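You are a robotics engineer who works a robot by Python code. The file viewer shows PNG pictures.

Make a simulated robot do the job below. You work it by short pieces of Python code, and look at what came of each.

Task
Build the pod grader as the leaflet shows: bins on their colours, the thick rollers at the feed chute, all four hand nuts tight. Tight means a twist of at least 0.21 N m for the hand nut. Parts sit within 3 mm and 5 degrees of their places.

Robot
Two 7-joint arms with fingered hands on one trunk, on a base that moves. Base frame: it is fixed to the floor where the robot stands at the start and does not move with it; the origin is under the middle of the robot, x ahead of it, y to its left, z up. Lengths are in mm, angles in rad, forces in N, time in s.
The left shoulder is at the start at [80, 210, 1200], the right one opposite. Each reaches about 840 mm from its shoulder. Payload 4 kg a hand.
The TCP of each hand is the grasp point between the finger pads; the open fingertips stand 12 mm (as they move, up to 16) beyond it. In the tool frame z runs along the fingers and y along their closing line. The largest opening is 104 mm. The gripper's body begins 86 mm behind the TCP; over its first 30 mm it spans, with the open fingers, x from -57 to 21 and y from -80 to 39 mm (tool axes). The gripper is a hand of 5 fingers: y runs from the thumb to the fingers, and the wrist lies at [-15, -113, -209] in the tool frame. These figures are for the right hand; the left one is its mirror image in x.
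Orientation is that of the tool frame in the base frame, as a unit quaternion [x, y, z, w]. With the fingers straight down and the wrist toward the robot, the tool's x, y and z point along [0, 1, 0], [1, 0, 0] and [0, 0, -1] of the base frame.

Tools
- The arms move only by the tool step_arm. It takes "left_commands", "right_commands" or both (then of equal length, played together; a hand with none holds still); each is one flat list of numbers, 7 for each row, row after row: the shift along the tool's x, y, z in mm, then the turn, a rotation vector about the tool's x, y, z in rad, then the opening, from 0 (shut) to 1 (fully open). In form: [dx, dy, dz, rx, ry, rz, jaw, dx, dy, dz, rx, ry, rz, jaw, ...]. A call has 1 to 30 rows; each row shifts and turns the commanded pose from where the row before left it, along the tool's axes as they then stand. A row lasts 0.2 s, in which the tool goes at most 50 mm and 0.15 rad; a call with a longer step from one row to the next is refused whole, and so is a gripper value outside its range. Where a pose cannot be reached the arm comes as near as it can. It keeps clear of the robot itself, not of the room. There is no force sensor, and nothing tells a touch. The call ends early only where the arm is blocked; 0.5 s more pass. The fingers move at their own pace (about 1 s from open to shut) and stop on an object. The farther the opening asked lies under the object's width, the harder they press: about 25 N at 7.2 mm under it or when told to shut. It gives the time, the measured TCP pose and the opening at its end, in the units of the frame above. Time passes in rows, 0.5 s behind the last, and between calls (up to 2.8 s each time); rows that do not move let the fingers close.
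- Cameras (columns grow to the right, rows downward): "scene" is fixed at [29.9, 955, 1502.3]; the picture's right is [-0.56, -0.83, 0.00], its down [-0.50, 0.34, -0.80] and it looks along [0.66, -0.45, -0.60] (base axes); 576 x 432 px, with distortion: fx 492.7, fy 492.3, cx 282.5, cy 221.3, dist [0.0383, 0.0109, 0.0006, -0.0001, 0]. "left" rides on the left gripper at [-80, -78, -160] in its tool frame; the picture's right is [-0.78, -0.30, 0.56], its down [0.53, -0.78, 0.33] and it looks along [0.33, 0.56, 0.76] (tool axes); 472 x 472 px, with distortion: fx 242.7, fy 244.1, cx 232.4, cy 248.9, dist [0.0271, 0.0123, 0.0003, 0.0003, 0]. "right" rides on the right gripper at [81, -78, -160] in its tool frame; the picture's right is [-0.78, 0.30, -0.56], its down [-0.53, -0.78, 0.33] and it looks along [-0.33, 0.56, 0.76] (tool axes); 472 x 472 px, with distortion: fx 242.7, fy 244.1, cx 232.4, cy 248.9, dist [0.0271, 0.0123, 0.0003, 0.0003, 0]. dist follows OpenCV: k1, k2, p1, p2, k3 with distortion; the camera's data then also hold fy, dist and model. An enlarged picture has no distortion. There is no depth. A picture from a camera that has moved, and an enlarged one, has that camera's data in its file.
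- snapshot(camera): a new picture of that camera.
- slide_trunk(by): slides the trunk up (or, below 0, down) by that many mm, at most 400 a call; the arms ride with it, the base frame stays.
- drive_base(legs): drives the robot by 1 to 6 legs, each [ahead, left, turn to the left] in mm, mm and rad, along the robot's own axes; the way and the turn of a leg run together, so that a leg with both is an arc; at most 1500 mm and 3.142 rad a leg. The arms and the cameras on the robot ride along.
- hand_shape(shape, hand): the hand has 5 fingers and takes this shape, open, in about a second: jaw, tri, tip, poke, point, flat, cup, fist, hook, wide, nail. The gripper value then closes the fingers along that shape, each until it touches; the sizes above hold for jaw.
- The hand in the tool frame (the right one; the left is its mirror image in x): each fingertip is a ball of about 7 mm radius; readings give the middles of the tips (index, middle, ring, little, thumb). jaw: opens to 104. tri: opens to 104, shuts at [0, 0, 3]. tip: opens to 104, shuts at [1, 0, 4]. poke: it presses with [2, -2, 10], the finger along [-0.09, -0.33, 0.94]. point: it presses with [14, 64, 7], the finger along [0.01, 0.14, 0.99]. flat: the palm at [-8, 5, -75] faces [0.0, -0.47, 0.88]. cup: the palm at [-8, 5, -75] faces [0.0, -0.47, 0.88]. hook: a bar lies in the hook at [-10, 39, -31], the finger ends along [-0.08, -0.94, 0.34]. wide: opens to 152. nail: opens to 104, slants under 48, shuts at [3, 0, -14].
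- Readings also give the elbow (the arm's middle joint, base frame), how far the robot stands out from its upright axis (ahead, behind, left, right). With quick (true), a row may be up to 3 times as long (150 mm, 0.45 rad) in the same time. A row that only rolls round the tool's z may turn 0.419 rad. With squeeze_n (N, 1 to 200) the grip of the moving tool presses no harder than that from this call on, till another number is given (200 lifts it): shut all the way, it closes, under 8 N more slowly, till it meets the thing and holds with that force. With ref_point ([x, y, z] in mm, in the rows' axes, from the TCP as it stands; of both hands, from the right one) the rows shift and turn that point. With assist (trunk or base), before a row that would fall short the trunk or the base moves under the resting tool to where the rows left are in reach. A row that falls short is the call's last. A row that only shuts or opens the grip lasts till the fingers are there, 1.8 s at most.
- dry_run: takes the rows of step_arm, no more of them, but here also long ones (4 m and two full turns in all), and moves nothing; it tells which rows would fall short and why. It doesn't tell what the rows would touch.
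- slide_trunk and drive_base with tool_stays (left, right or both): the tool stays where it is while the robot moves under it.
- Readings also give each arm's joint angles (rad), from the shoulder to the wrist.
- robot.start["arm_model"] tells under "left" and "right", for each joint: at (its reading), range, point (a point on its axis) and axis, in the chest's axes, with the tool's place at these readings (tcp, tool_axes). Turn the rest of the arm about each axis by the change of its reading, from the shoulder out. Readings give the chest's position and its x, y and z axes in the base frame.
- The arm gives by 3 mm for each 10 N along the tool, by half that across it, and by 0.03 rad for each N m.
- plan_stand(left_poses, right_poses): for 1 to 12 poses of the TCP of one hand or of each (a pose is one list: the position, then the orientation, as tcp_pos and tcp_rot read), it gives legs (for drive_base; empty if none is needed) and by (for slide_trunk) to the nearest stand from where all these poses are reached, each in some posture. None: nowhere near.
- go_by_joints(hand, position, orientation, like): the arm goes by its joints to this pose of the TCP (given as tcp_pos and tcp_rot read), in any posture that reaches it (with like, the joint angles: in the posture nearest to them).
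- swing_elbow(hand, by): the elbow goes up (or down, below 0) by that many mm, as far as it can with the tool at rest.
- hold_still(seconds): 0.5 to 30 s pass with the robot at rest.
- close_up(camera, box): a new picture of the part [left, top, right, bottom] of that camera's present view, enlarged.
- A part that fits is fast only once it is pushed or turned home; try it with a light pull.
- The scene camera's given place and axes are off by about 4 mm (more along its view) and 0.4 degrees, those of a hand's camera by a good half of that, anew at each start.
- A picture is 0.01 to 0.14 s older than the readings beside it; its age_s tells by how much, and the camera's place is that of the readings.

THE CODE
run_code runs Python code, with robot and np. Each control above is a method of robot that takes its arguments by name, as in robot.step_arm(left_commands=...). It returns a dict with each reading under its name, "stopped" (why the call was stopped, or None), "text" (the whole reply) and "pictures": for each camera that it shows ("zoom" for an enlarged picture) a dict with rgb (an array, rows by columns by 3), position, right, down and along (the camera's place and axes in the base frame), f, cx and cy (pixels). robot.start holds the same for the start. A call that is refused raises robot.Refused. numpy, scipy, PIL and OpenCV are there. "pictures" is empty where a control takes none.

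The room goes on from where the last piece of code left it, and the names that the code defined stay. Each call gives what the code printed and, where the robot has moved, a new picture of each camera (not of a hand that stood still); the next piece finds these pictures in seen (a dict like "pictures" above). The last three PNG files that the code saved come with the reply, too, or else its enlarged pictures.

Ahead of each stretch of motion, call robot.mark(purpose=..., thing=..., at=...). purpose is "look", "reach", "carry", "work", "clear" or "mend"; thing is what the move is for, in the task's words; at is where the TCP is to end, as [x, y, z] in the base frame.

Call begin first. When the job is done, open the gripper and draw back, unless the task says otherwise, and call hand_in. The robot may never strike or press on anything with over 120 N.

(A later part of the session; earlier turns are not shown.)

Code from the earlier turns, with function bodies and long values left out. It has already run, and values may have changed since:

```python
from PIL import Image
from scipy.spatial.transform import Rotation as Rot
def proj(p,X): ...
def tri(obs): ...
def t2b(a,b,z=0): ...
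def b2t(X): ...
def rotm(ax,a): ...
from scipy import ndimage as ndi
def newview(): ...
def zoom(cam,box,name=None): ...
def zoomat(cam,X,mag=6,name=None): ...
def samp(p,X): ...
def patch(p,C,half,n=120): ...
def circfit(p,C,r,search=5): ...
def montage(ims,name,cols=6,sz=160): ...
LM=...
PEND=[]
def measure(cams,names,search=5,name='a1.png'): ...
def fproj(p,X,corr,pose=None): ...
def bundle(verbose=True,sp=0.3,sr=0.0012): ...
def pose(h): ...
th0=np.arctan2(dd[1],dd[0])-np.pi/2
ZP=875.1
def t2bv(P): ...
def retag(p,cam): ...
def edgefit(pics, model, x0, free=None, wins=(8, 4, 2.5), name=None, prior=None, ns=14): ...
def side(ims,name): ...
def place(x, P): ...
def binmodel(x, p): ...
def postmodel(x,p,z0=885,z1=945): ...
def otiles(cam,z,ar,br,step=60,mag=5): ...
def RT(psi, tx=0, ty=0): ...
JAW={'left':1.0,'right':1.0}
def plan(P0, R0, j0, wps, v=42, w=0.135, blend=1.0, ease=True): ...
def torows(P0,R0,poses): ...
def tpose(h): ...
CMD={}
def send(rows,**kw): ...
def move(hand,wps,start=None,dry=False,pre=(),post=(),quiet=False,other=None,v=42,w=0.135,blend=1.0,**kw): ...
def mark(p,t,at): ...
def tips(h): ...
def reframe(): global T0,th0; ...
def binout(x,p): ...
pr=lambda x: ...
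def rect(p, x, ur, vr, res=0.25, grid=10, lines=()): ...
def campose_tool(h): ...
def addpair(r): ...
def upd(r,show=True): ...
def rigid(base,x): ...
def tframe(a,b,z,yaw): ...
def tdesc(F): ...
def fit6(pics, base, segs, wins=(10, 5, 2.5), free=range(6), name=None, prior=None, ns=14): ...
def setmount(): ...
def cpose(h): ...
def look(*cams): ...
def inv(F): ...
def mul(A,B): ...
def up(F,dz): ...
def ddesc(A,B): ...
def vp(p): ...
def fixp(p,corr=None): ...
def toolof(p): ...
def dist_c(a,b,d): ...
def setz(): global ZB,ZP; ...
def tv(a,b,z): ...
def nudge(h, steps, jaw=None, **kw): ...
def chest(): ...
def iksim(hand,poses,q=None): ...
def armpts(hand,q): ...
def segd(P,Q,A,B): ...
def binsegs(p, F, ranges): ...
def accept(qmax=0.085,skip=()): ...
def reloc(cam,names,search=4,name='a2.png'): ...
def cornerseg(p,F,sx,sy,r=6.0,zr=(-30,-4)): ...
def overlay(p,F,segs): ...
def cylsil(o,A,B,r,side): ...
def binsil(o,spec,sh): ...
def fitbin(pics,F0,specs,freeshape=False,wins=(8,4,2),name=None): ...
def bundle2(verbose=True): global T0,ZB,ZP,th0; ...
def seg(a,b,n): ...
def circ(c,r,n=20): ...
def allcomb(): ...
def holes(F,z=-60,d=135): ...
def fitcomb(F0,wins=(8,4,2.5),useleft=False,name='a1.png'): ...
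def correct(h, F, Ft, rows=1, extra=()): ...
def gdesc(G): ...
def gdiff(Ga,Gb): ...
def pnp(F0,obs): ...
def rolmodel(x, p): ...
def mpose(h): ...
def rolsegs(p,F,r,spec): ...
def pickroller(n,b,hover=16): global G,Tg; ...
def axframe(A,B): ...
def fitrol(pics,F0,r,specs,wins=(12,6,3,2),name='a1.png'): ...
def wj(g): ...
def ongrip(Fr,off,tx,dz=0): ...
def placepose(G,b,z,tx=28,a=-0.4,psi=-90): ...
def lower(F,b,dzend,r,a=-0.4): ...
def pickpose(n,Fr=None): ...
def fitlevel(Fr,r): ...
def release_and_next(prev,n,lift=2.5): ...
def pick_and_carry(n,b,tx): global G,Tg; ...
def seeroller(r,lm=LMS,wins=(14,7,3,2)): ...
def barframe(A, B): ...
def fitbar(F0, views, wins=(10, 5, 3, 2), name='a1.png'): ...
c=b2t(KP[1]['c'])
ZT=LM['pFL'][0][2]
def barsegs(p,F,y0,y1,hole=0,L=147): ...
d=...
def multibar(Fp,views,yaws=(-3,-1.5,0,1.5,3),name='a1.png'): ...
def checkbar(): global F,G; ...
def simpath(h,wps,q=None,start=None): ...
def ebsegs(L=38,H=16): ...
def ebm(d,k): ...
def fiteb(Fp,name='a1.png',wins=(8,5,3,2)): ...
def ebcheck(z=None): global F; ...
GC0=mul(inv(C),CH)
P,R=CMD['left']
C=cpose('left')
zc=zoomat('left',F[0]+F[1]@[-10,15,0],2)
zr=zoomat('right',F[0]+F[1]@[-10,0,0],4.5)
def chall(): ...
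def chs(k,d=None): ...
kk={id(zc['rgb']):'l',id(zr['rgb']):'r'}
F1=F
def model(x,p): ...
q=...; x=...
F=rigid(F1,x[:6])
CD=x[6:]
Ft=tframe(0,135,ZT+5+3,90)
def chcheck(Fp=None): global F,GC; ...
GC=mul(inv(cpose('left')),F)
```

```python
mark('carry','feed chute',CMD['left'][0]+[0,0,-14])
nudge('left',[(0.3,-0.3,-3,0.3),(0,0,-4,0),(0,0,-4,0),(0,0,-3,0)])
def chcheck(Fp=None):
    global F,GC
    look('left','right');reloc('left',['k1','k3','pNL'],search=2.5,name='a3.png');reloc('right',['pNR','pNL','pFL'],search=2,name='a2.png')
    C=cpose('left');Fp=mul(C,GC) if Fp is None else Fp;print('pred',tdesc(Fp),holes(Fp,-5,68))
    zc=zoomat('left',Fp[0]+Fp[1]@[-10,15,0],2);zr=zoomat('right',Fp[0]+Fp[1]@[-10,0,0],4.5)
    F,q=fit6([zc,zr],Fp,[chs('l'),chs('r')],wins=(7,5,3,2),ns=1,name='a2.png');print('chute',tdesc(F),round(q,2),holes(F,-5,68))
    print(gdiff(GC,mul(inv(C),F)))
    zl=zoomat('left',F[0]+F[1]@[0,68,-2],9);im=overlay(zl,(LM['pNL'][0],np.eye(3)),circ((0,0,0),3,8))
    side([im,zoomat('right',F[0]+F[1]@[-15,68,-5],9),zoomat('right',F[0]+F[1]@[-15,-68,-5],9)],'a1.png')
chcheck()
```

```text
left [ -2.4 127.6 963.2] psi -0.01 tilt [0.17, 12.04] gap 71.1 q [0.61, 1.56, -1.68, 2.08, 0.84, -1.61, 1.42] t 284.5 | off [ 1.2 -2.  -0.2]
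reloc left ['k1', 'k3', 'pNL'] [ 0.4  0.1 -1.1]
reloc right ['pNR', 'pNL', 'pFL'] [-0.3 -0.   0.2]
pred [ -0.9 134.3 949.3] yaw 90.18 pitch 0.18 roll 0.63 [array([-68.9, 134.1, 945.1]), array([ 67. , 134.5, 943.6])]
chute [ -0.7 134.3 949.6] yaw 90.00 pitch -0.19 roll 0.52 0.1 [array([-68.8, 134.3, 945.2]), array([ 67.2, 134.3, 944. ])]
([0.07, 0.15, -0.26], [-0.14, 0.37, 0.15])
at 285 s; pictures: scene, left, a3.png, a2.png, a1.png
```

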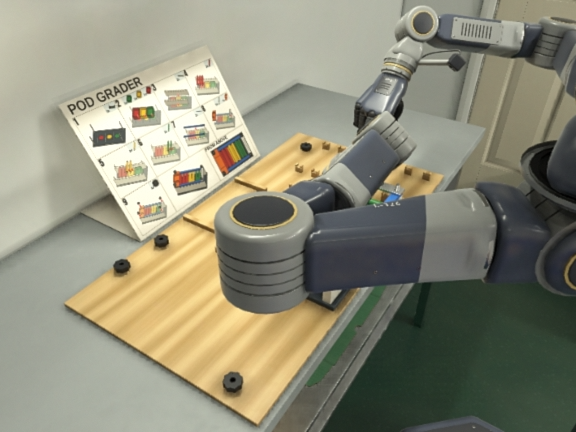

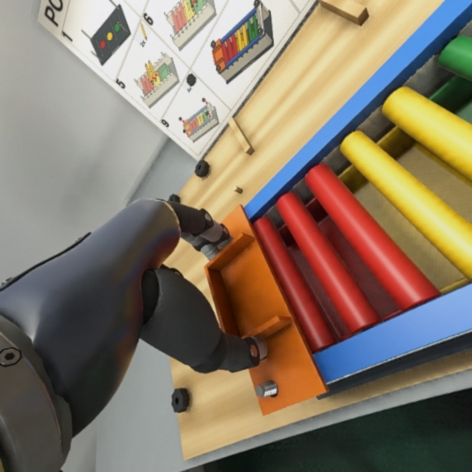

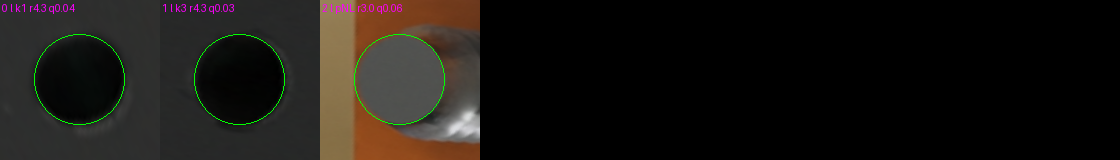

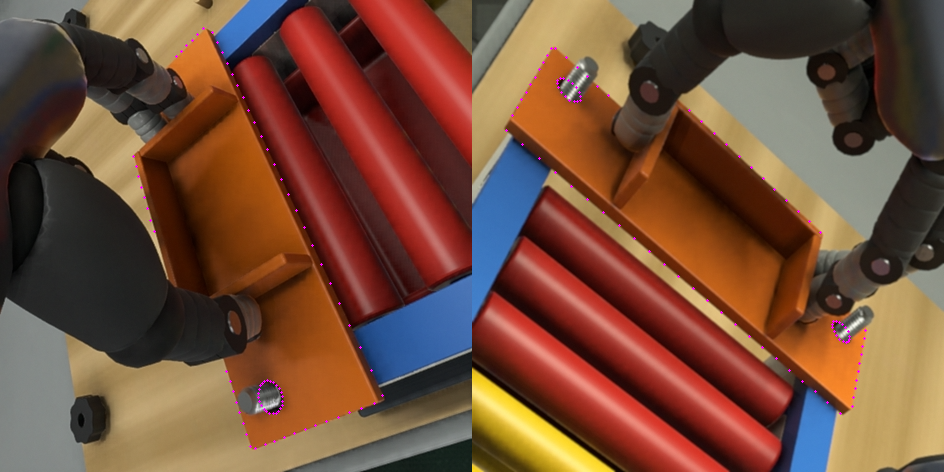

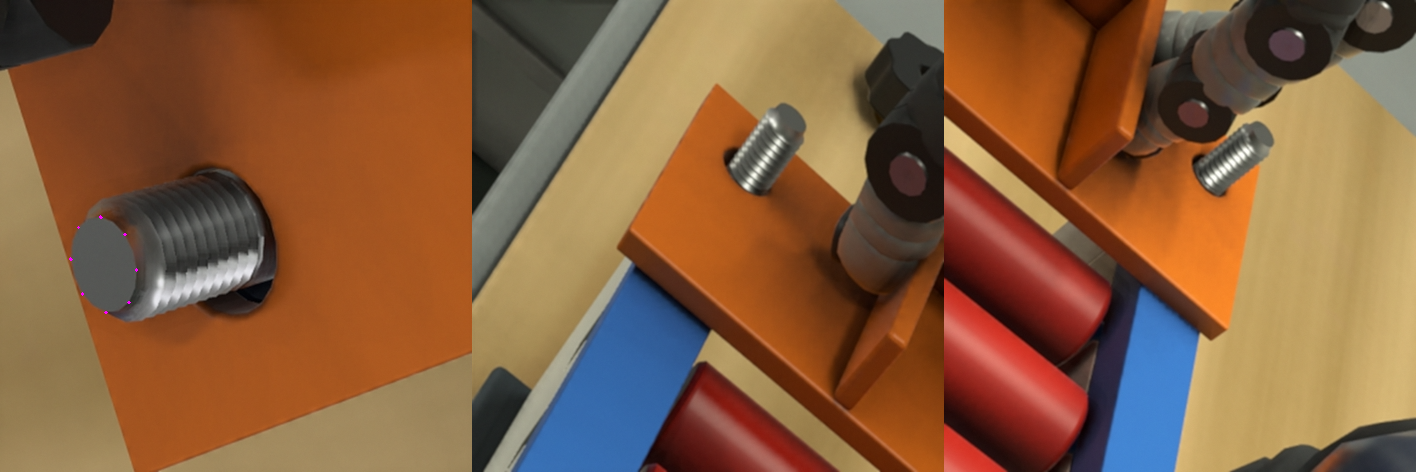

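```python
nudge('left',[(0.3,0.4,-1.8,0)])
mark('clear','feed chute',CMD['left'][0]+tv(0,10,45))
nudge('left',[(0,0,0,0,wj(84)),(0,0,14,0,wj(84)),(0,3,18,0,wj(80)),(0,7,13,0,wj(70))])
chcheck(tframe(0,135,ZP+75,90))
```

```text
left [ -2.1 127.2 962.3] psi -0.00 tilt [0.1, 11.94] gap 71.1 q [0.62, 1.55, -1.68, 2.08, 0.84, -1.6, 1.42] t 285.1 | off [ 1.2 -2.8  0.7]
left [  -3.4  135.8 1006.7] psi -0.10 tilt [0.15, 11.78] gap 72.9 q [0.66, 1.65, -1.53, 2.09, 0.99, -1.66, 1.35] t 287.0 | off [-0.1 -4.2  0.1]
reloc left ['k1', 'k3', 'pNL'] [ 0.4 -0.1  0.3]
reloc right ['pNR', 'pNL', 'pFL'] [-0.4  0.   0.3]
pred [  0.  135.  948.3] yaw 90.00 pitch 0.00 roll 0.00 [array([-68. , 135. , 943.3]), array([ 68. , 135. , 943.3])]
chute [ -0.2 136.5 947.3] yaw 89.57 pitch 0.61 roll -0.36 0.13 [array([-68.1, 136.9, 941.8]), array([ 67.9, 135.9, 942.7])]
([-15.68, 2.07, 43.82], [-1.03, -0.42, 0.29])
at 287 s; pictures: scene, left, a3.png, a2.png, a1.png
```

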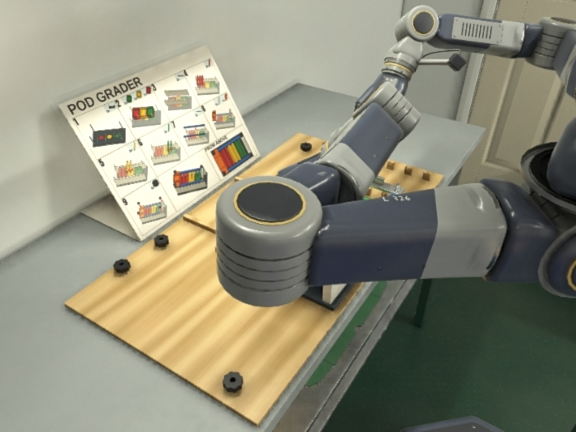

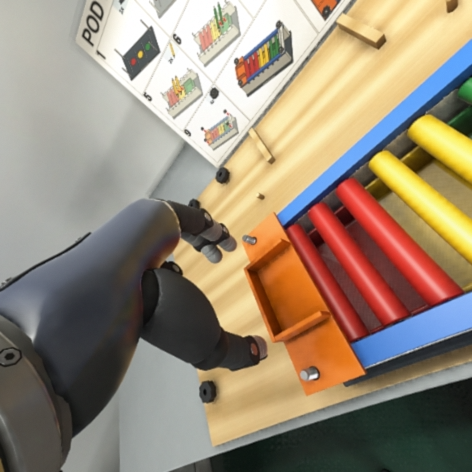

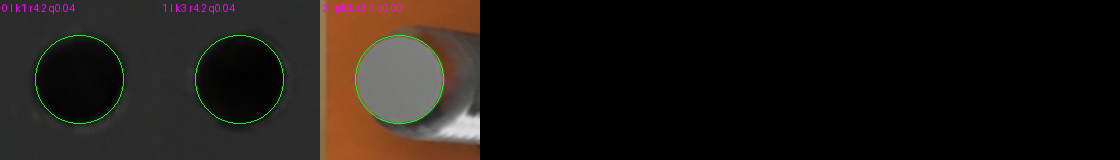

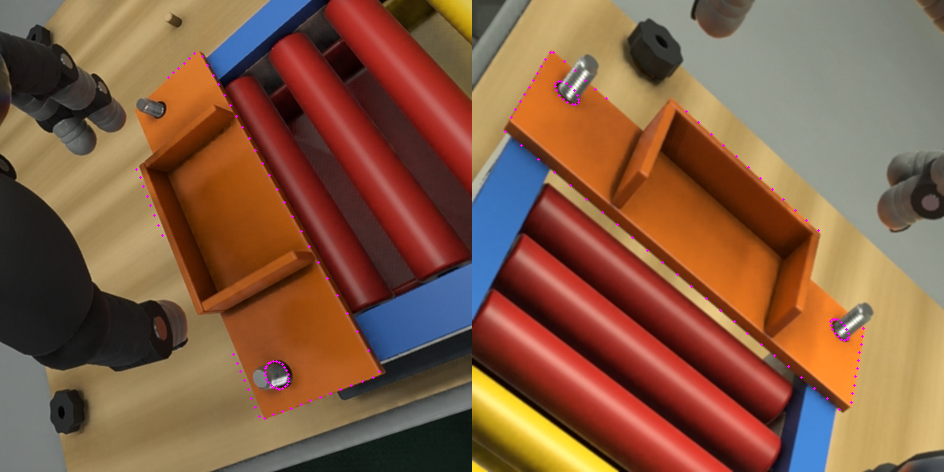

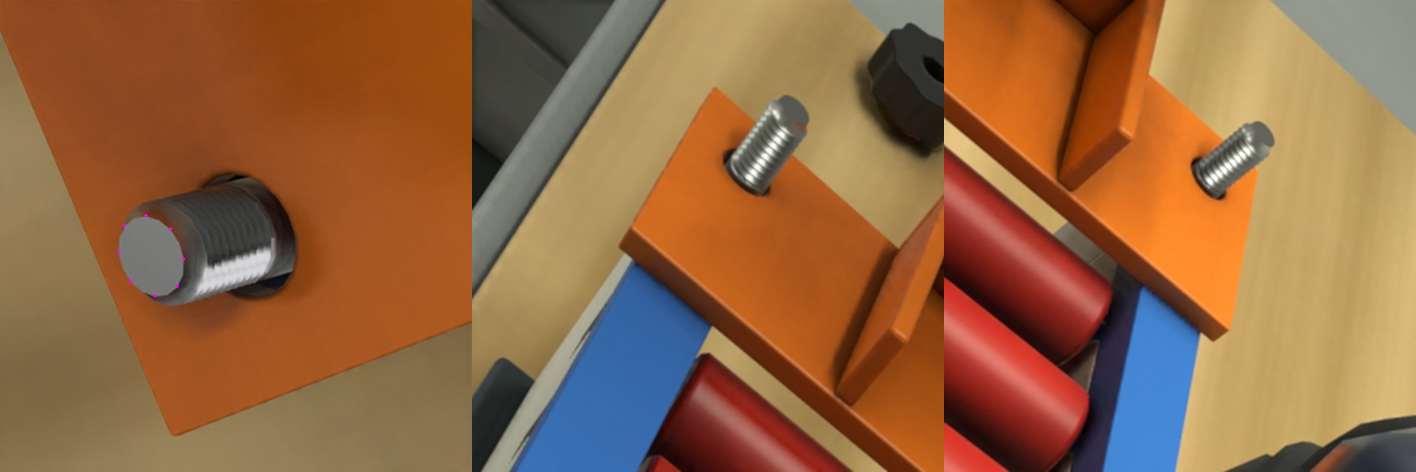

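```python
def dryroll(h,P,psi0,psi1,step=20):
    P0,R0=CMD[h];ps=[(P+[0,0,30],RT(psi0/2),0.4),(P,RT(psi0),0.4)]
    rows=torows(P0,R0,ps);n=int(abs(psi1-psi0)/step)
    rows+=[[0,0,0,0,0,np.radians(psi0-psi1)/n,0.4]]*n
    t=robot.dry_run(**{h+'_commands':[float(x) for r in rows[:30] for x in r]})['text'];print(h,b2t(P),psi0,psi1,len(rows),'|',t.split('\n')[0][:420])
for a,b,p0,p1 in[(-68,135,80,-200),(-68,135,60,-180),(68,135,120,-180),(68,135,100,-160),(-68,-135,80,-200),(-68,-135,40,-200)]: dryroll('left',t2b(a,b,970),p0,p1)
for a,b,p0,p1 in[(68,-135,180,-120),(68,-135,160,-100),(-68,-135,130,-170),(-68,-135,180,-80)]: dryroll('right',t2b(a,b,970),p0,p1)
```

```text
left [-68. 135. 970.] 80 -200 16 | every row is in reach
left [-68. 135. 970.] 60 -180 14 | every row is in reach
left [ 68. 135. 970.] 120 -180 17 | every row is in reach
left [ 68. 135. 970.] 100 -160 15 | every row is in reach
left [ -68. -135.  970.] 80 -200 16 | left hand would fall short: row 15, 16 (row 15: the arm would meet the other arm; short by 0.0 mm and 0.367 rad; no clear posture reaches the last pose from here; it does with the base 100.0 mm ahead and 0.0 to the left; it does with the tool turned by [-0.175, -0.192, 0.0] rad about the base axes; with assist the robot looks for a place from which the rows are in reach)
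left [ -68. -135.  970.] 40 -200 14 | left hand would fall short: row 13, 14 (row 13: the arm would meet the other arm; short by 1.0 mm and 0.367 rad; no clear posture reaches the last pose from here; it does with the base 100.0 mm ahead and 0.0 to the left; it does with the tool turned by [-0.175, -0.192, 0.0] rad about the base axes; with assist the robot looks for a place from which the rows are in reach)
right [  68. -135.  970.] 180 -120 17 | right hand would fall short: row 8 (row 8: the arm would meet the robot's body; short by 1.0 mm and 0.122 rad; another posture of the arm reaches the last pose; with assist the robot looks for a place from which the rows are in reach)
right [  68. -135.  970.] 160 -100 15 | every row is in reach
right [ -68. -135.  970.] 130 -170 17 | right hand would fall short: row 14, 15, 16, 17 (row 14: the arm would meet the robot's body; short by 0.0 mm and 0.367 rad; another posture of the arm reaches the last pose; with assist the robot looks for a place from which the rows are in reach)
right [ -68. -135.  970.] 180 -80 15 | every row is in reach
at 287 s; pictures: scene
```

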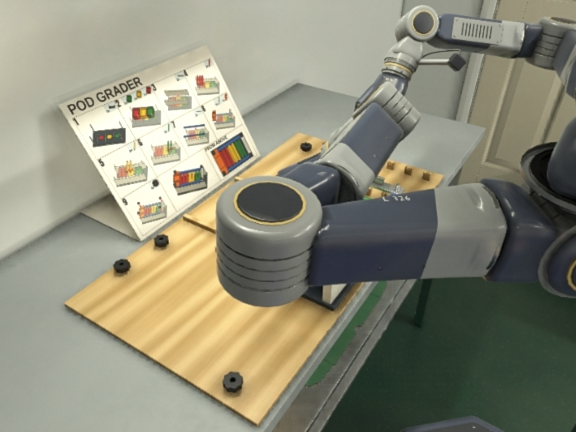

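```python
K=LM['k3'][0];print(b2t(K))
Pk=K+[0,0,-1.5]
mark('reach','hand nut',Pk+[0,0,24])
move('left',[(t2b(-20,270,995),RT(0),wj(50)),(Pk+[0,0,55],RT(0),wj(42)),(Pk+[0,0,24],RT(0),wj(42),22)],start=CMD['left'])
look('left','scene');reloc('left',['k3','pNL','pFL'],search=4,name='a2.png')
C=cpose('left');print(b2t(C[0]),inv(C)[0]+inv(C)[1]@K,tips('left')[[0,1,4]])
z1=zoomat('left',K,5);z2=zoomat('scene',K,10);side([z1,z2],'a1.png')
```

```text
[-29.5 360.5 875.4]
left [-26.8 361.2 898.3] psi -0.12 tilt [0.06, 0.1] gap 42.8 q [1.69, 1.31, -1.78, 2.0, 0.98, -0.9, 0.46] t 289.2 | off [2.7 0.7 0.4] [0.06, 0.1, 0.12]
reloc left [] [0. 0. 0.]
[-26.5 361.9 899.7] [-1.5 -2.9 24.4] [[ -8.7  27.9   4.4]
 [  8.7  29.1   4.3]
 [  0.3 -28.1   2.9]]
at 289 s; pictures: scene, left, a2.png, a1.png
```

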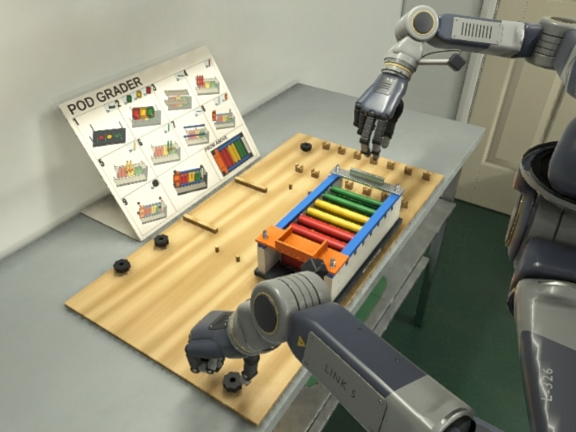

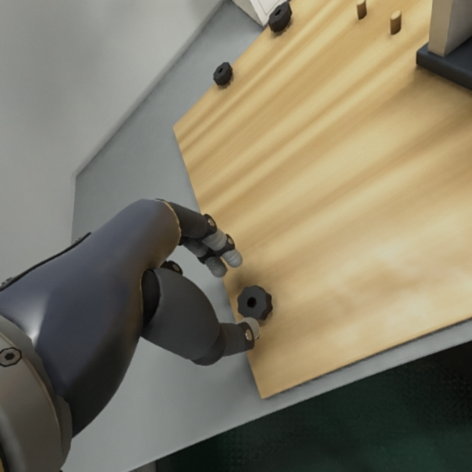

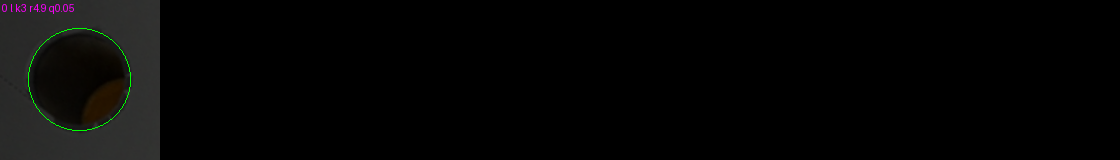

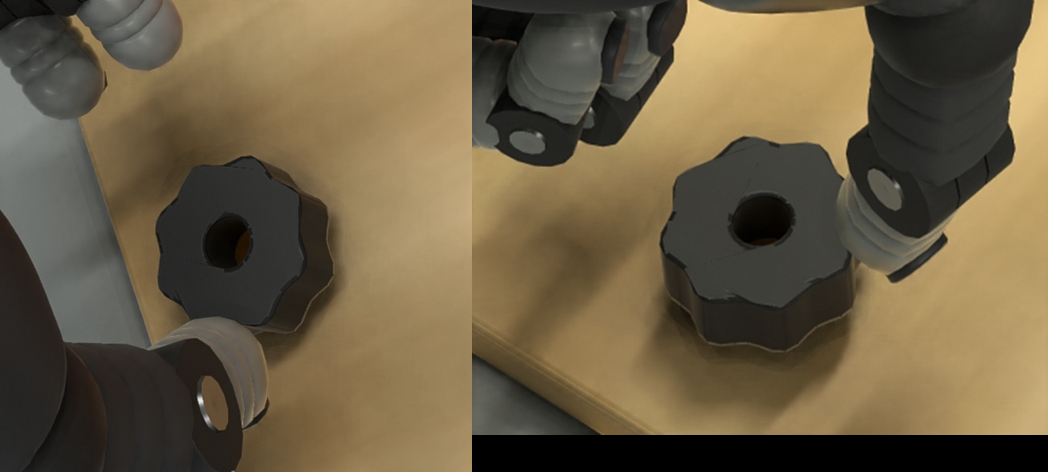

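```python
c=PEND[0]['c'];gk=inv(C)[0]+inv(C)[1]@c;print(b2t(c),gk)
d=b2t(c)-b2t(C[0])
mark('reach','hand nut',Pk)
nudge('left',[(d[0],d[1],-9,0),(0,0,-9,0),(0,0,-5.5,0)])
look('left');C=cpose('left');print(b2t(C[0]),inv(C)[0]+inv(C)[1]@K)
P,R=CMD['left']
mark('carry','hand nut',P+[0,0,32])
move('left',[(P+tv(0,-4,32),R,0,14)],start=CMD['left'],pre=(0,0),squeeze_n=12)
print(tips('left')[[0,1,4]])
look('left','scene');C=cpose('left')
z1=zoomat('left',C[0],5);z2=zoomat('scene',C[0],10);side([z1,z2],'a1.png')
```

```text
Traceback (most recent call last):
  File "code183", line 1, in <module>
    c=PEND[0]['c'];gk=inv(C)[0]+inv(C)[1]@c;print(b2t(c),gk)
      ~~~~^^^
IndexError: list index out of range
at 289 s; pictures: none, as the robot has not moved
```

```python
c,rr,q=circfit(z1,K,4.5,4);gk=inv(C)[0]+inv(C)[1]@c;print(b2t(c),rr,q,gk)
d=b2t(c)-b2t(C[0])
assert np.abs(d[:2]).max()<5
mark('reach','hand nut',Pk)
nudge('left',[(d[0],d[1],-9,0),(0,0,-9,0),(0,0,-5.5,0)])
look('left');C=cpose('left');print(b2t(C[0]),inv(C)[0]+inv(C)[1]@K)
P,R=CMD['left']
mark('carry','hand nut',P+[0,0,32])
move('left',[(P+tv(0,-4,32),R,0,14)],start=CMD['left'],pre=(0,0),squeeze_n=12)
print(tips('left')[[0,1,4]])
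look('left','scene');C=cpose('left')
z1=zoomat('left',C[0],5);z2=zoomat('scene',C[0],10);side([z1,z2],'a1.png')
```

```text
[-29.4 362.4 875.4] 4.9117658385872085 0.061307545711366096 [ 0.4 -2.9 24.4]
left [-31.8 362.1 875.7] psi -0.12 tilt [0.06, 0.1] gap 42.8 q [1.72, 1.26, -1.84, 1.98, 0.91, -0.86, 0.45] t 290.2 | off [0.5 1.1 1.3]
[-32.1 361.1 874.8] [-0.7  2.6 -0.5]
left [-30.2 357.1 907.9] psi -0.12 tilt [0.06, 0.1] gap 22.8 q [1.7, 1.32, -1.76, 2.03, 0.98, -0.92, 0.46] t 292.5 | off [2.2 0.1 1.5] [0.06, 0.1, 0.12]
[[ -9.2  18.6   4.5]
 [  9.3  17.3   3.8]
 [  0.2 -18.6   2.6]]
at 293 s; pictures: scene, left, a1.png
```

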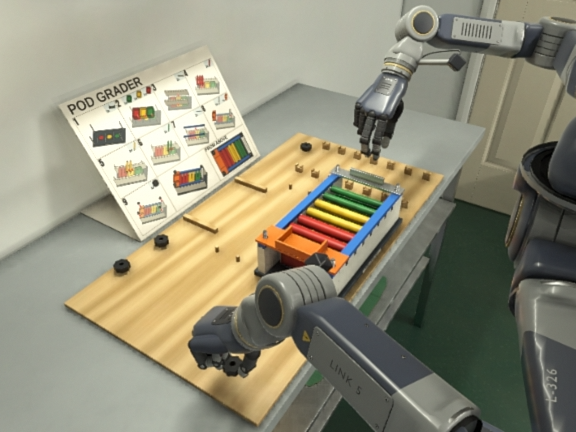

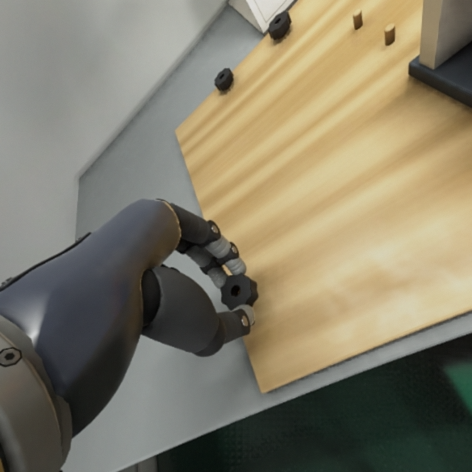

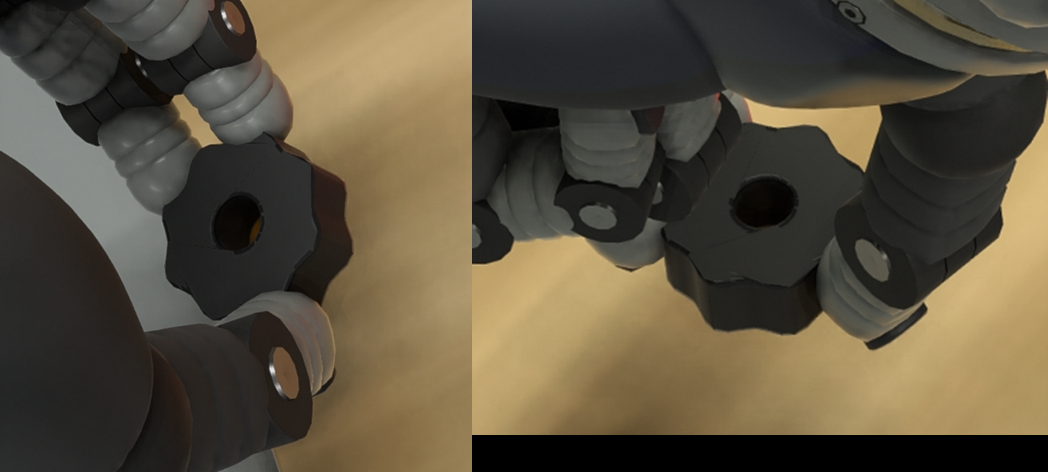

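```python
Xn=tri([(fixp(z1),(238,222)),(fixp(z2),(290,202))]);print(Xn)
Xn=Xn[0] if isinstance(Xn,tuple) else Xn
print(b2t(Xn),inv(C)[0]+inv(C)[1]@Xn)
# shape from a nut on the board (k1, scene + left views), rectified
zk=zoomat('scene',LM['k2'][0],12);Pk_=patch(zk,LM['k2'][0],22,440)
zk1=zoomat('left',LM['k1'][0],8);Pk1=patch(zk1,LM['k1'][0],22,440)
side([Image.fromarray(np.clip(patch(z1,Xn,22,440)*2.5,0,255).astype(np.uint8)),Image.fromarray(np.clip(patch(z2,Xn,22,440)*2.5,0,255).astype(np.uint8)),Image.fromarray(np.clip(Pk_*2.5,0,255).astype(np.uint8))],'a1.png')
```

```text
(array([439.9, 766.8, 907.8]), [0.20074564630469552, 0.20074564630483263])
[-28.2 356.3 907.8] [-1.8  1.2 -1. ]
at 293 s; pictures: a1.png
```

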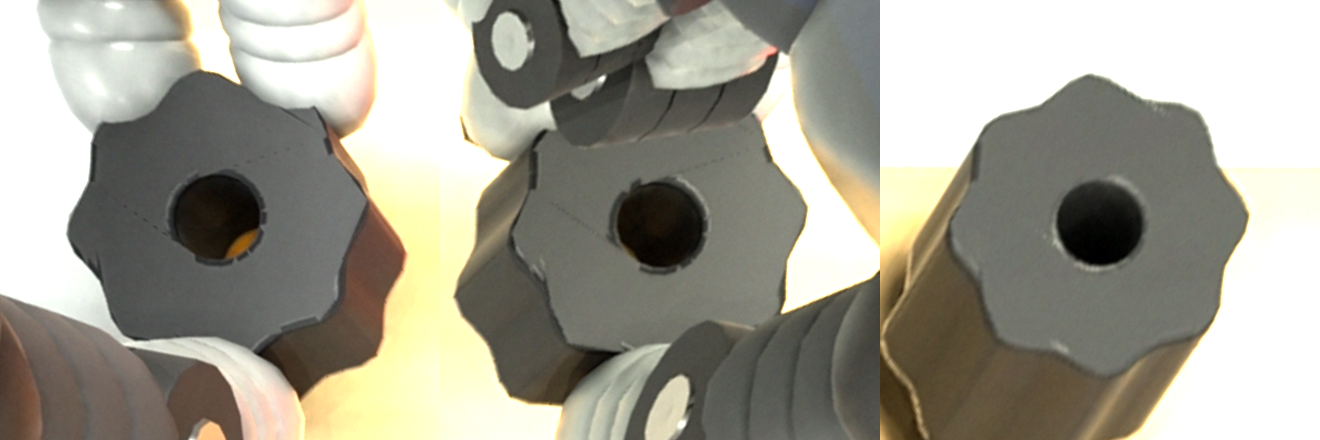

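```python
def nutpts(z,th):
    r=14.05+0.95*np.cos(8*th);return np.stack([r*np.cos(th),r*np.sin(th),z+0*th],-1)
def nutsegs(p,F,hands=(),zb=-12):
    p=fixp(p);o=F[1].T@(p['position']-F[0]);a0=np.arctan2(o[1],o[0]);th=np.linspace(0,2*np.pi,96,endpoint=False)
    far=np.cos(th-a0)<-0.15;near=np.cos(th-a0)>0.35
    S=[list(s) for s in zip(nutpts(0,th[far]-.003),nutpts(0,th[far]+.003))]+[list(s) for s in zip(nutpts(zb,th[near]-.003),nutpts(zb,th[near]+.003))]+[list(s) for s in zip(nutpts(0,th[near][::2]-.003),nutpts(0,th[near][::2]+.003))]
    S=np.array(S+circ((0,0,0),4.3,24));X=S.mean(1)@F[1].T+F[0];keep=np.ones(len(S),bool)
    for h in hands:
        Ch=cpose(h) if h==p.get('cam',h) else pose(h);T=tips(h)
        for i,r in((0,7.5),(1,7.5),(4,9.5)):
            for k in range(0,5):
                B=Ch[0]+Ch[1]@(T[i]+k*np.array([0,np.sign(T[i][1])*3.5,-7]));d=X-p['position'];L=np.linalg.norm(d,axis=1);d/=L[:,None];t=d@(B-p['position'])
                keep&=~((np.linalg.norm(p['position']+d*t[:,None]-B,axis=1)<r+k*.6)&(t<L+2))
    return S[keep]
def bright(p):
    q=dict(p);q['rgb']=255*(np.asarray(p['rgb'],float)/255)**0.5;return q
def fitnut(pics,F0,hands=(),free=range(6),name='a1.png',phase=True,wins=(6,4,3)):
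    pics=[bright(p) for p in pics];F=F0
    if phase:
        gs=[np.sqrt(sum(ndi.gaussian_gradient_magnitude(p['rgb'][...,k],2.)**2 for k in range(3))) for p in pics];sc=[]
        for a in np.arange(0,45,2.5):
            Fa=(F0[0],F0[1]@rotm([0,0,1],np.radians(a)));s=0
            for p,g in zip(pics,gs):
                uv=proj(fixp(p),nutsegs(p,Fa,hands).mean(1)@Fa[1].T+Fa[0]);s+=np.minimum(ndi.map_coordinates(g,[uv[:,1],uv[:,0]],order=1),15).mean()
            sc.append((s,a))
        F=(F0[0],F0[1]@rotm([0,0,1],np.radians(max(sc)[1])))
    F,q=fit6(pics,F,[nutsegs(p,F,hands) for p in pics],wins=wins,ns=1,name=name,free=free)
    ax=rotm([0,0,1],-th0)@F[1][:,2];print('nut top',b2t(F[0]),'axis lean a,b deg',np.degrees(ax[:2]).round(1),'bottom',b2t(F[0]-16*F[1][:,2]),'phase %.1f'%((np.degrees(np.arctan2(F[1][1,0],F[1][0,0])-th0))%45),'q %.2f'%q);return F
N=fitnut([z1,z2],(Xn,rotm([0,0,1],th0)),('left',))
GN=mul(inv(C),N);print(GN[0],np.degrees(GN[1][:2,2]))
```

```text
nut top [-28.6 356.4 908.4] axis lean a,b deg [-0.2  0.5] bottom [-28.6 356.3 892.4] phase 5.8 q 0.16
[-1.6  0.8 -1.6] [ 0.6 -0.3]
at 293 s; pictures: a1.png
```

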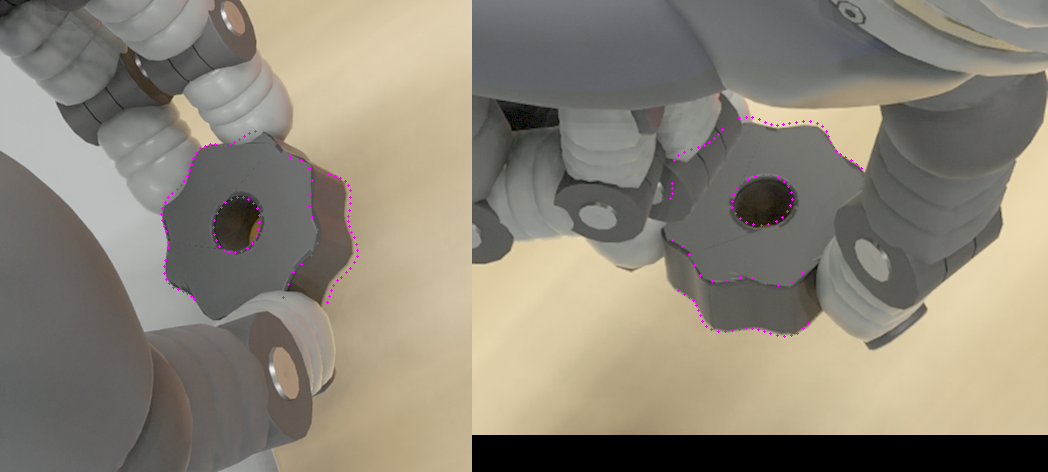

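```python
def nuttarget(h,GN,post,dz,psi):
    # tool pose that sets the held nut upright with its underside dz over the post's tip
    R=RT(psi);ax=R@GN[1][:,2];v=np.cross(ax,[0,0,1]);R=Rot.from_rotvec(v).as_matrix()@R
    return LM[post][0]+[0,0,16+dz]-R@GN[0],R
H=nuttarget('left',GN,'pNL',4,0);H=(H[0]+tv(-1,1.5,0),H[1])
mark('carry','hand nut',H[0])
move('left',[(t2b(-45,300,985),H[1],0,35),(t2b(-65,170,1003),H[1],0,35),(H[0]+[0,0,10],H[1],0,25),(H[0],H[1],0,10)],start=CMD['left'])
look('left','scene','right');reloc('left',['pFL','k1'],search=3,name='a2.png');reloc('right',['pNR','pNL','pFL'],search=2,name='a3.png')
C=cpose('left');Np=mul(C,GN)
zs=[zoomat('left',Np[0]-[0,0,6],5),zoomat('right',Np[0]-[0,0,12],10),zoomat('scene',Np[0]-[0,0,12],12)]
side(zs,'a2.png');print('pred',b2t(Np[0]))
N=fitnut(zs[:2],Np,('left',),phase=False)
```

```text
left [-67.8 134.1 981.1] psi 0.03 tilt [0.57, 0.86] gap 22.1 q [0.84, 1.5, -1.56, 2.36, 0.89, -1.6, 1.48] t 295.0 | off [ 2.  -4.1 -0.1] [0.28, 0.25, -0.03]
reloc left ['pFL', 'k1'] [ 1.2 -1.  -0.2]
reloc right ['pNR', 'pFL'] [-0.4  0.1  0.2]
pred [-67.2 133.1 983.6]
nut top [-67.8 133.1 984.5] axis lean a,b deg [-9.1 -3.9] bottom [-65.2 134.2 968.8] phase 41.3 q 0.08
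at 295 s; pictures: scene, left, a3.png, a2.png, a1.png
```

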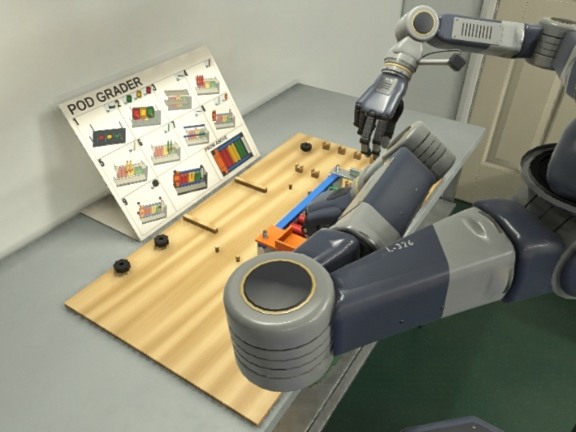

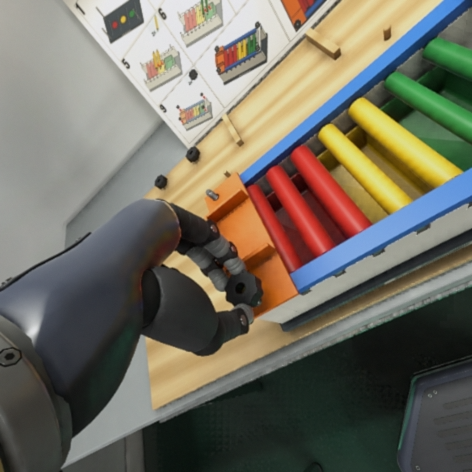

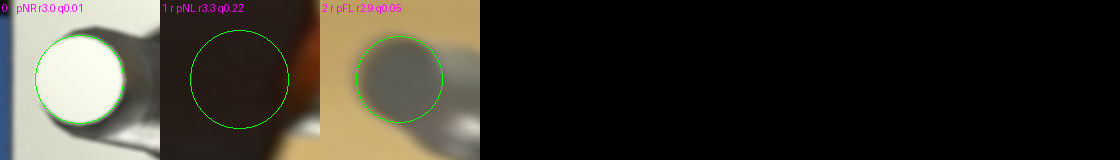

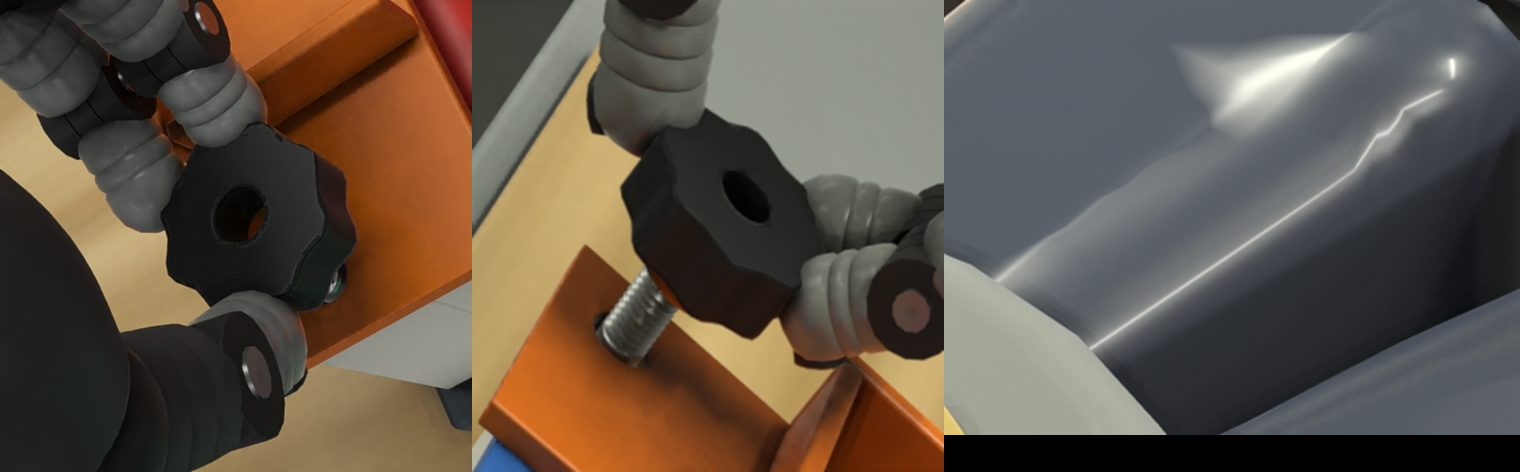

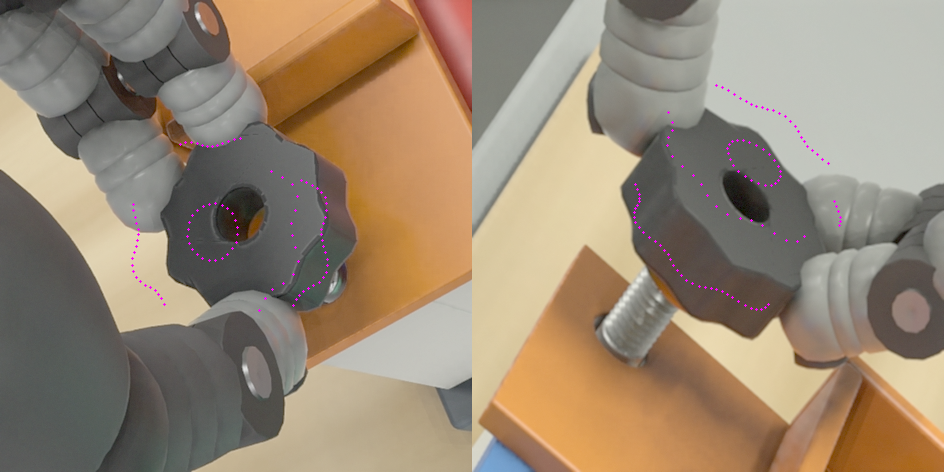

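```python
Xn,e=tri([(fixp(zs[0]),(241,213)),(fixp(zs[1]),(274,195))]);print(b2t(Xn),e,inv(C)[0]+inv(C)[1]@Xn,tips('left')[[0,1,4]])
def multinut(pics,Xn,R0,hands,leans=((0,0),(10,0),(-10,0),(0,10),(0,-10),(8,8),(-8,8),(8,-8),(-8,-8))):
    import io,contextlib
    bp=[bright(p) for p in pics];gs=[np.sqrt(sum(ndi.gaussian_gradient_magnitude(p['rgb'][...,k],1.5)**2 for k in range(3))) for p in bp];out=[]
    for la,lb in leans:
        R=Rot.from_rotvec(np.radians(tv(-lb,la,0))).as_matrix()@R0
        with contextlib.redirect_stdout(io.StringIO()): F=fitnut(pics,(Xn,R),hands,name=None,wins=(8,5,3))
        s=0
        for p,g in zip(bp,gs):
            uv=proj(fixp(p),nutsegs(p,F,hands).mean(1)@F[1].T+F[0]);s+=np.minimum(ndi.map_coordinates(g,[uv[:,1],uv[:,0]],order=1),12).mean()
        out.append((s,F))
    out.sort(key=lambda t:-t[0]);print([round(o[0],1) for o in out])
    return fitnut(pics,out[0][1],hands,phase=False,wins=(3,2))
N=multinut(zs[:2],Xn,Np[1],('left',))
```

```text
[-66.4 128.6 982.4] [0.0633382232531442, 0.06333822325303542] [-6.2  1.6 -0.4] [[ -7.7  18.8   3.4]
 [  7.8  13.6   2.3]
 [ -0.1 -18.2   2.5]]
[np.float64(19.1), np.float64(19.0), np.float64(19.0), np.float64(19.0), np.float64(19.0), np.float64(18.0), np.float64(17.8), np.float64(16.5), np.float64(12.5)]
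nut top [-66.1 129.3 981.9] axis lean a,b deg [ 1.9 -4.3] bottom [-66.7 130.5 965.9] phase 11.5 q 0.11
at 295 s; pictures: a1.png
```

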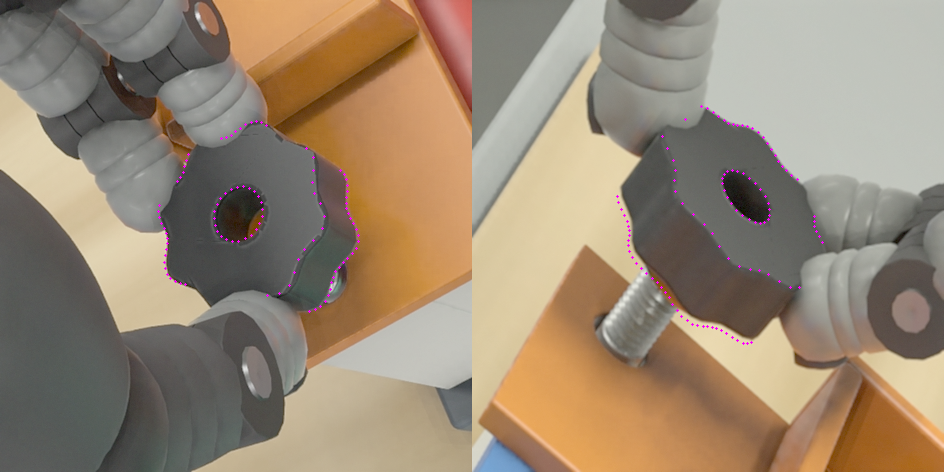

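```python
bp=[bright(p) for p in zs[:2]];N0=N
SS={id(p['rgb']):nutsegs(p,N0,('left',)) for p in bp}
def model(x,p):
    S=SS[id(p['rgb'])].copy();S[...,2]=np.where(S[...,2]<-5,x[6],0);rr=np.hypot(S[...,0],S[...,1]);S[...,:2]*=np.where(rr>8,x[7],1)[...,None];P,R=rigid(N0,x[:6]);return S@R.T+P
x,q=edgefit(bp,model,np.r_[np.zeros(6),-11,1],wins=(6,4,3),ns=1,name='a1.png');N=rigid(N0,x[:6]);print(x[6:]*[1,15],q)
ax=rotm([0,0,1],-th0)@N[1][:,2];print(b2t(N[0]),np.degrees(ax[:2]),b2t(N[0]-16*N[1][:,2]))
```

```text
[-11.  15.] 0.0845126849953433
[-66.2 129.2 981.9] [ 2.  -4.1] [-66.8 130.3 966. ]
at 295 s; pictures: a1.png
```

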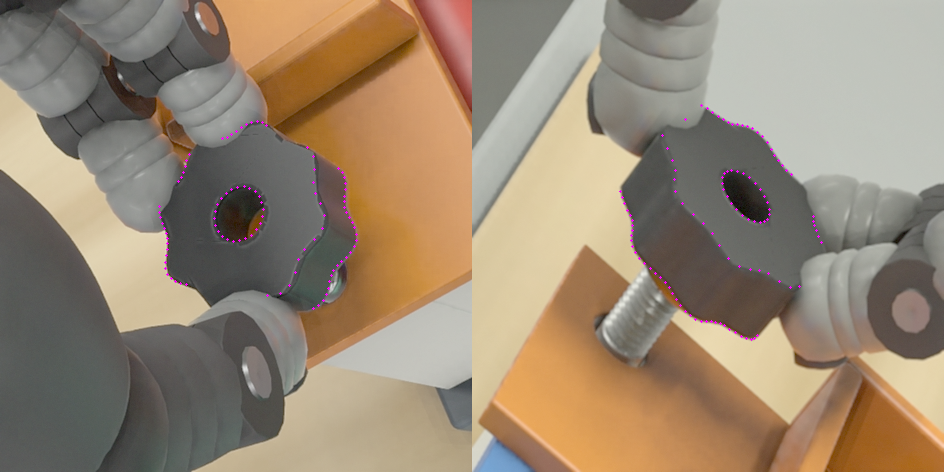

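```python
nutsegs.__defaults__=((),-11)
def nutcorrect(h,N,post,dz,extra=(),bias=(0,0),**kw):
    ax=N[1][:,2];D=Rot.from_rotvec(np.cross(ax,[0,0,1])).as_matrix();Ft=(LM[post][0]+tv(bias[0],bias[1],16+dz),D@N[1])
    Dd=mul(Ft,inv(N));S=cpose(h);Nn=mul(Dd,S);P,R=CMD[h];Pn=P+(Nn[0]-S[0]);Rn=Dd[1]@R;ps=[(Pn,Rn,JAW[h])]
    for e in extra: Pn=Pn+[0,0,e];ps.append((Pn,Rn,JAW[h]))
    send({h:torows(P,R,ps)},**kw);CMD[h]=(Pn,Rn);print(tpose(h),'| off',b2t(pose(h)[0])-b2t(Pn))
GN=mul(inv(cpose('left')),N)
nutcorrect('left',N,'pNL',1.2,squeeze_n=6)
def nutcheck(h='left',cams=('left','right'),rl={'left':['pFL','k1'],'right':['pNR','pFL']},hands=None):
    global N,GN,zs
    look(*cams)
    for c in cams:
        if c in rl: reloc(c,rl[c],search=3,name='a2.png')
    C=cpose(h);Np=mul(C,GN)
    zs=[zoomat(c,Np[0]-[0,0,9],5 if c==h else 10) for c in cams];print('pred',b2t(Np[0]),tips(h)[[0,1,4]].tolist())
    X,e=tri([(fixp(z),proj(fixp(z),circfit(bright(z),Np[0],4.3,4)[0])[0]) for z in zs]);print('hole',b2t(X),np.round(e,2))
    N=multinut(zs,X if max(e)<0.7 else Np[0],Np[1],(h,) if hands is None else hands,leans=((0,0),(5,0),(-5,0),(0,5),(0,-5)))
    GN=mul(inv(C),N);print('in hand',GN[0])
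nutcheck()
```

```text
left [-68.4 141.4 980.6] psi -0.08 tilt [-1.63, -3.46] gap 22.7 q [0.97, 1.45, -1.6, 2.41, 0.81, -1.5, 1.46] t 295.8 | off [ 3.1 -2.6  1.9]
reloc left ['pFL', 'k1'] [-0.3  0.2 -0.2]
reloc right ['pNR', 'pFL'] [-0.5  0.1  0.2]
pred [-67.1 134.9 979.6] [[-7.7, 18.8, 3.4], [8.3, 16.4, 3.4], [0.2, -19.1, 3.1]]
hole [-68.  134.6 979.3] [0.2 0.2]
[np.float64(21.2), np.float64(21.2), np.float64(21.2), np.float64(21.2), np.float64(21.2)]
nut top [-67.8 134.7 979.3] axis lean a,b deg [ 0. -0.] bottom [-67.9 134.7 963.3] phase 11.8 q 0.08
in hand [-5.8  1.1  0.4]
at 296 s; pictures: scene, left, a2.png, a1.png
```

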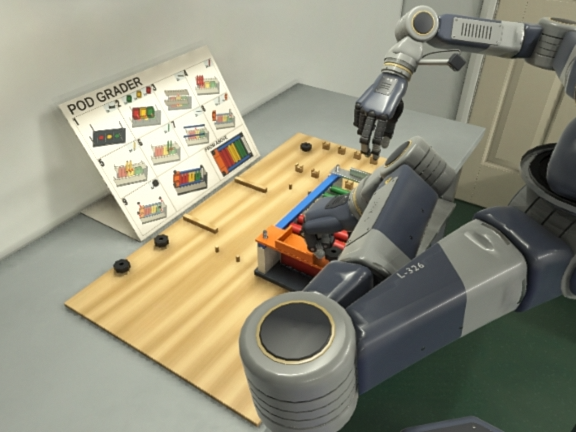

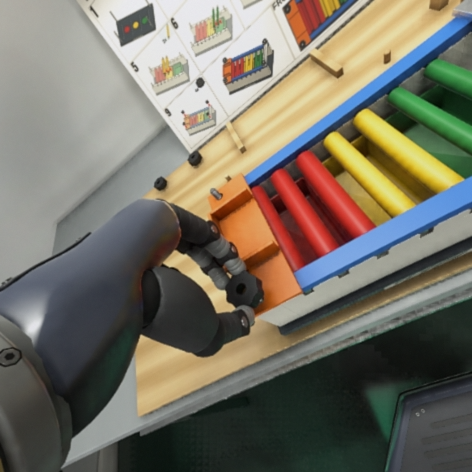

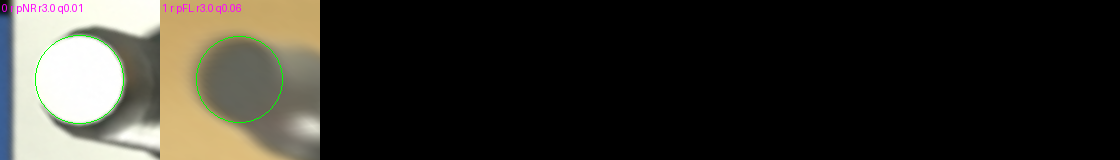

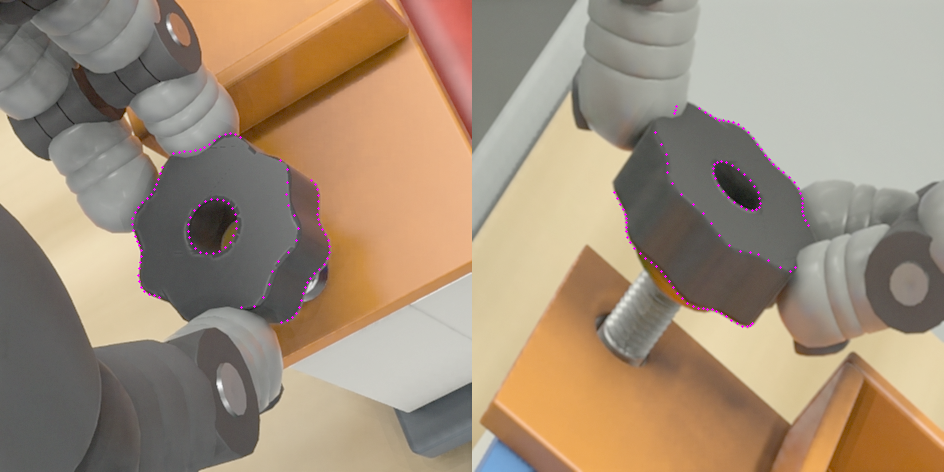

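```python
mark('carry','hand nut',CMD['left'][0]+[0,0,-5])
nudge('left',[(0,0,-2,0),(0,0,-1.5,0),(0,0,-1.5,0)])
nutcheck()
```

```text
left [-70.3 141.4 973.8] psi -0.09 tilt [-1.63, -3.46] gap 22.4 q [0.98, 1.43, -1.66, 2.41, 0.75, -1.48, 1.47] t 296.8 | off [ 1.3 -2.6  0.1]
reloc left ['pFL', 'k1'] [ 0.9 -0.5  0.2]
reloc right ['pNR', 'pFL'] [-0.3  0.   0.1]
pred [-69.4 135.3 974.7] [[-8.9, 19.0, 4.6], [8.3, 16.4, 3.4], [0.2, -19.1, 3.1]]
hole [-69.1 135.3 974. ] [0.1 0.1]
[np.float64(21.0), np.float64(21.0), np.float64(20.9), np.float64(20.9), np.float64(20.9)]
nut top [-69.1 135.2 974. ] axis lean a,b deg [-2.1 -0.1] bottom [-68.6 135.2 958. ] phase 11.4 q 0.09
in hand [-5.8  1.4  1.1]
at 297 s; pictures: scene, left, a2.png, a1.png
```

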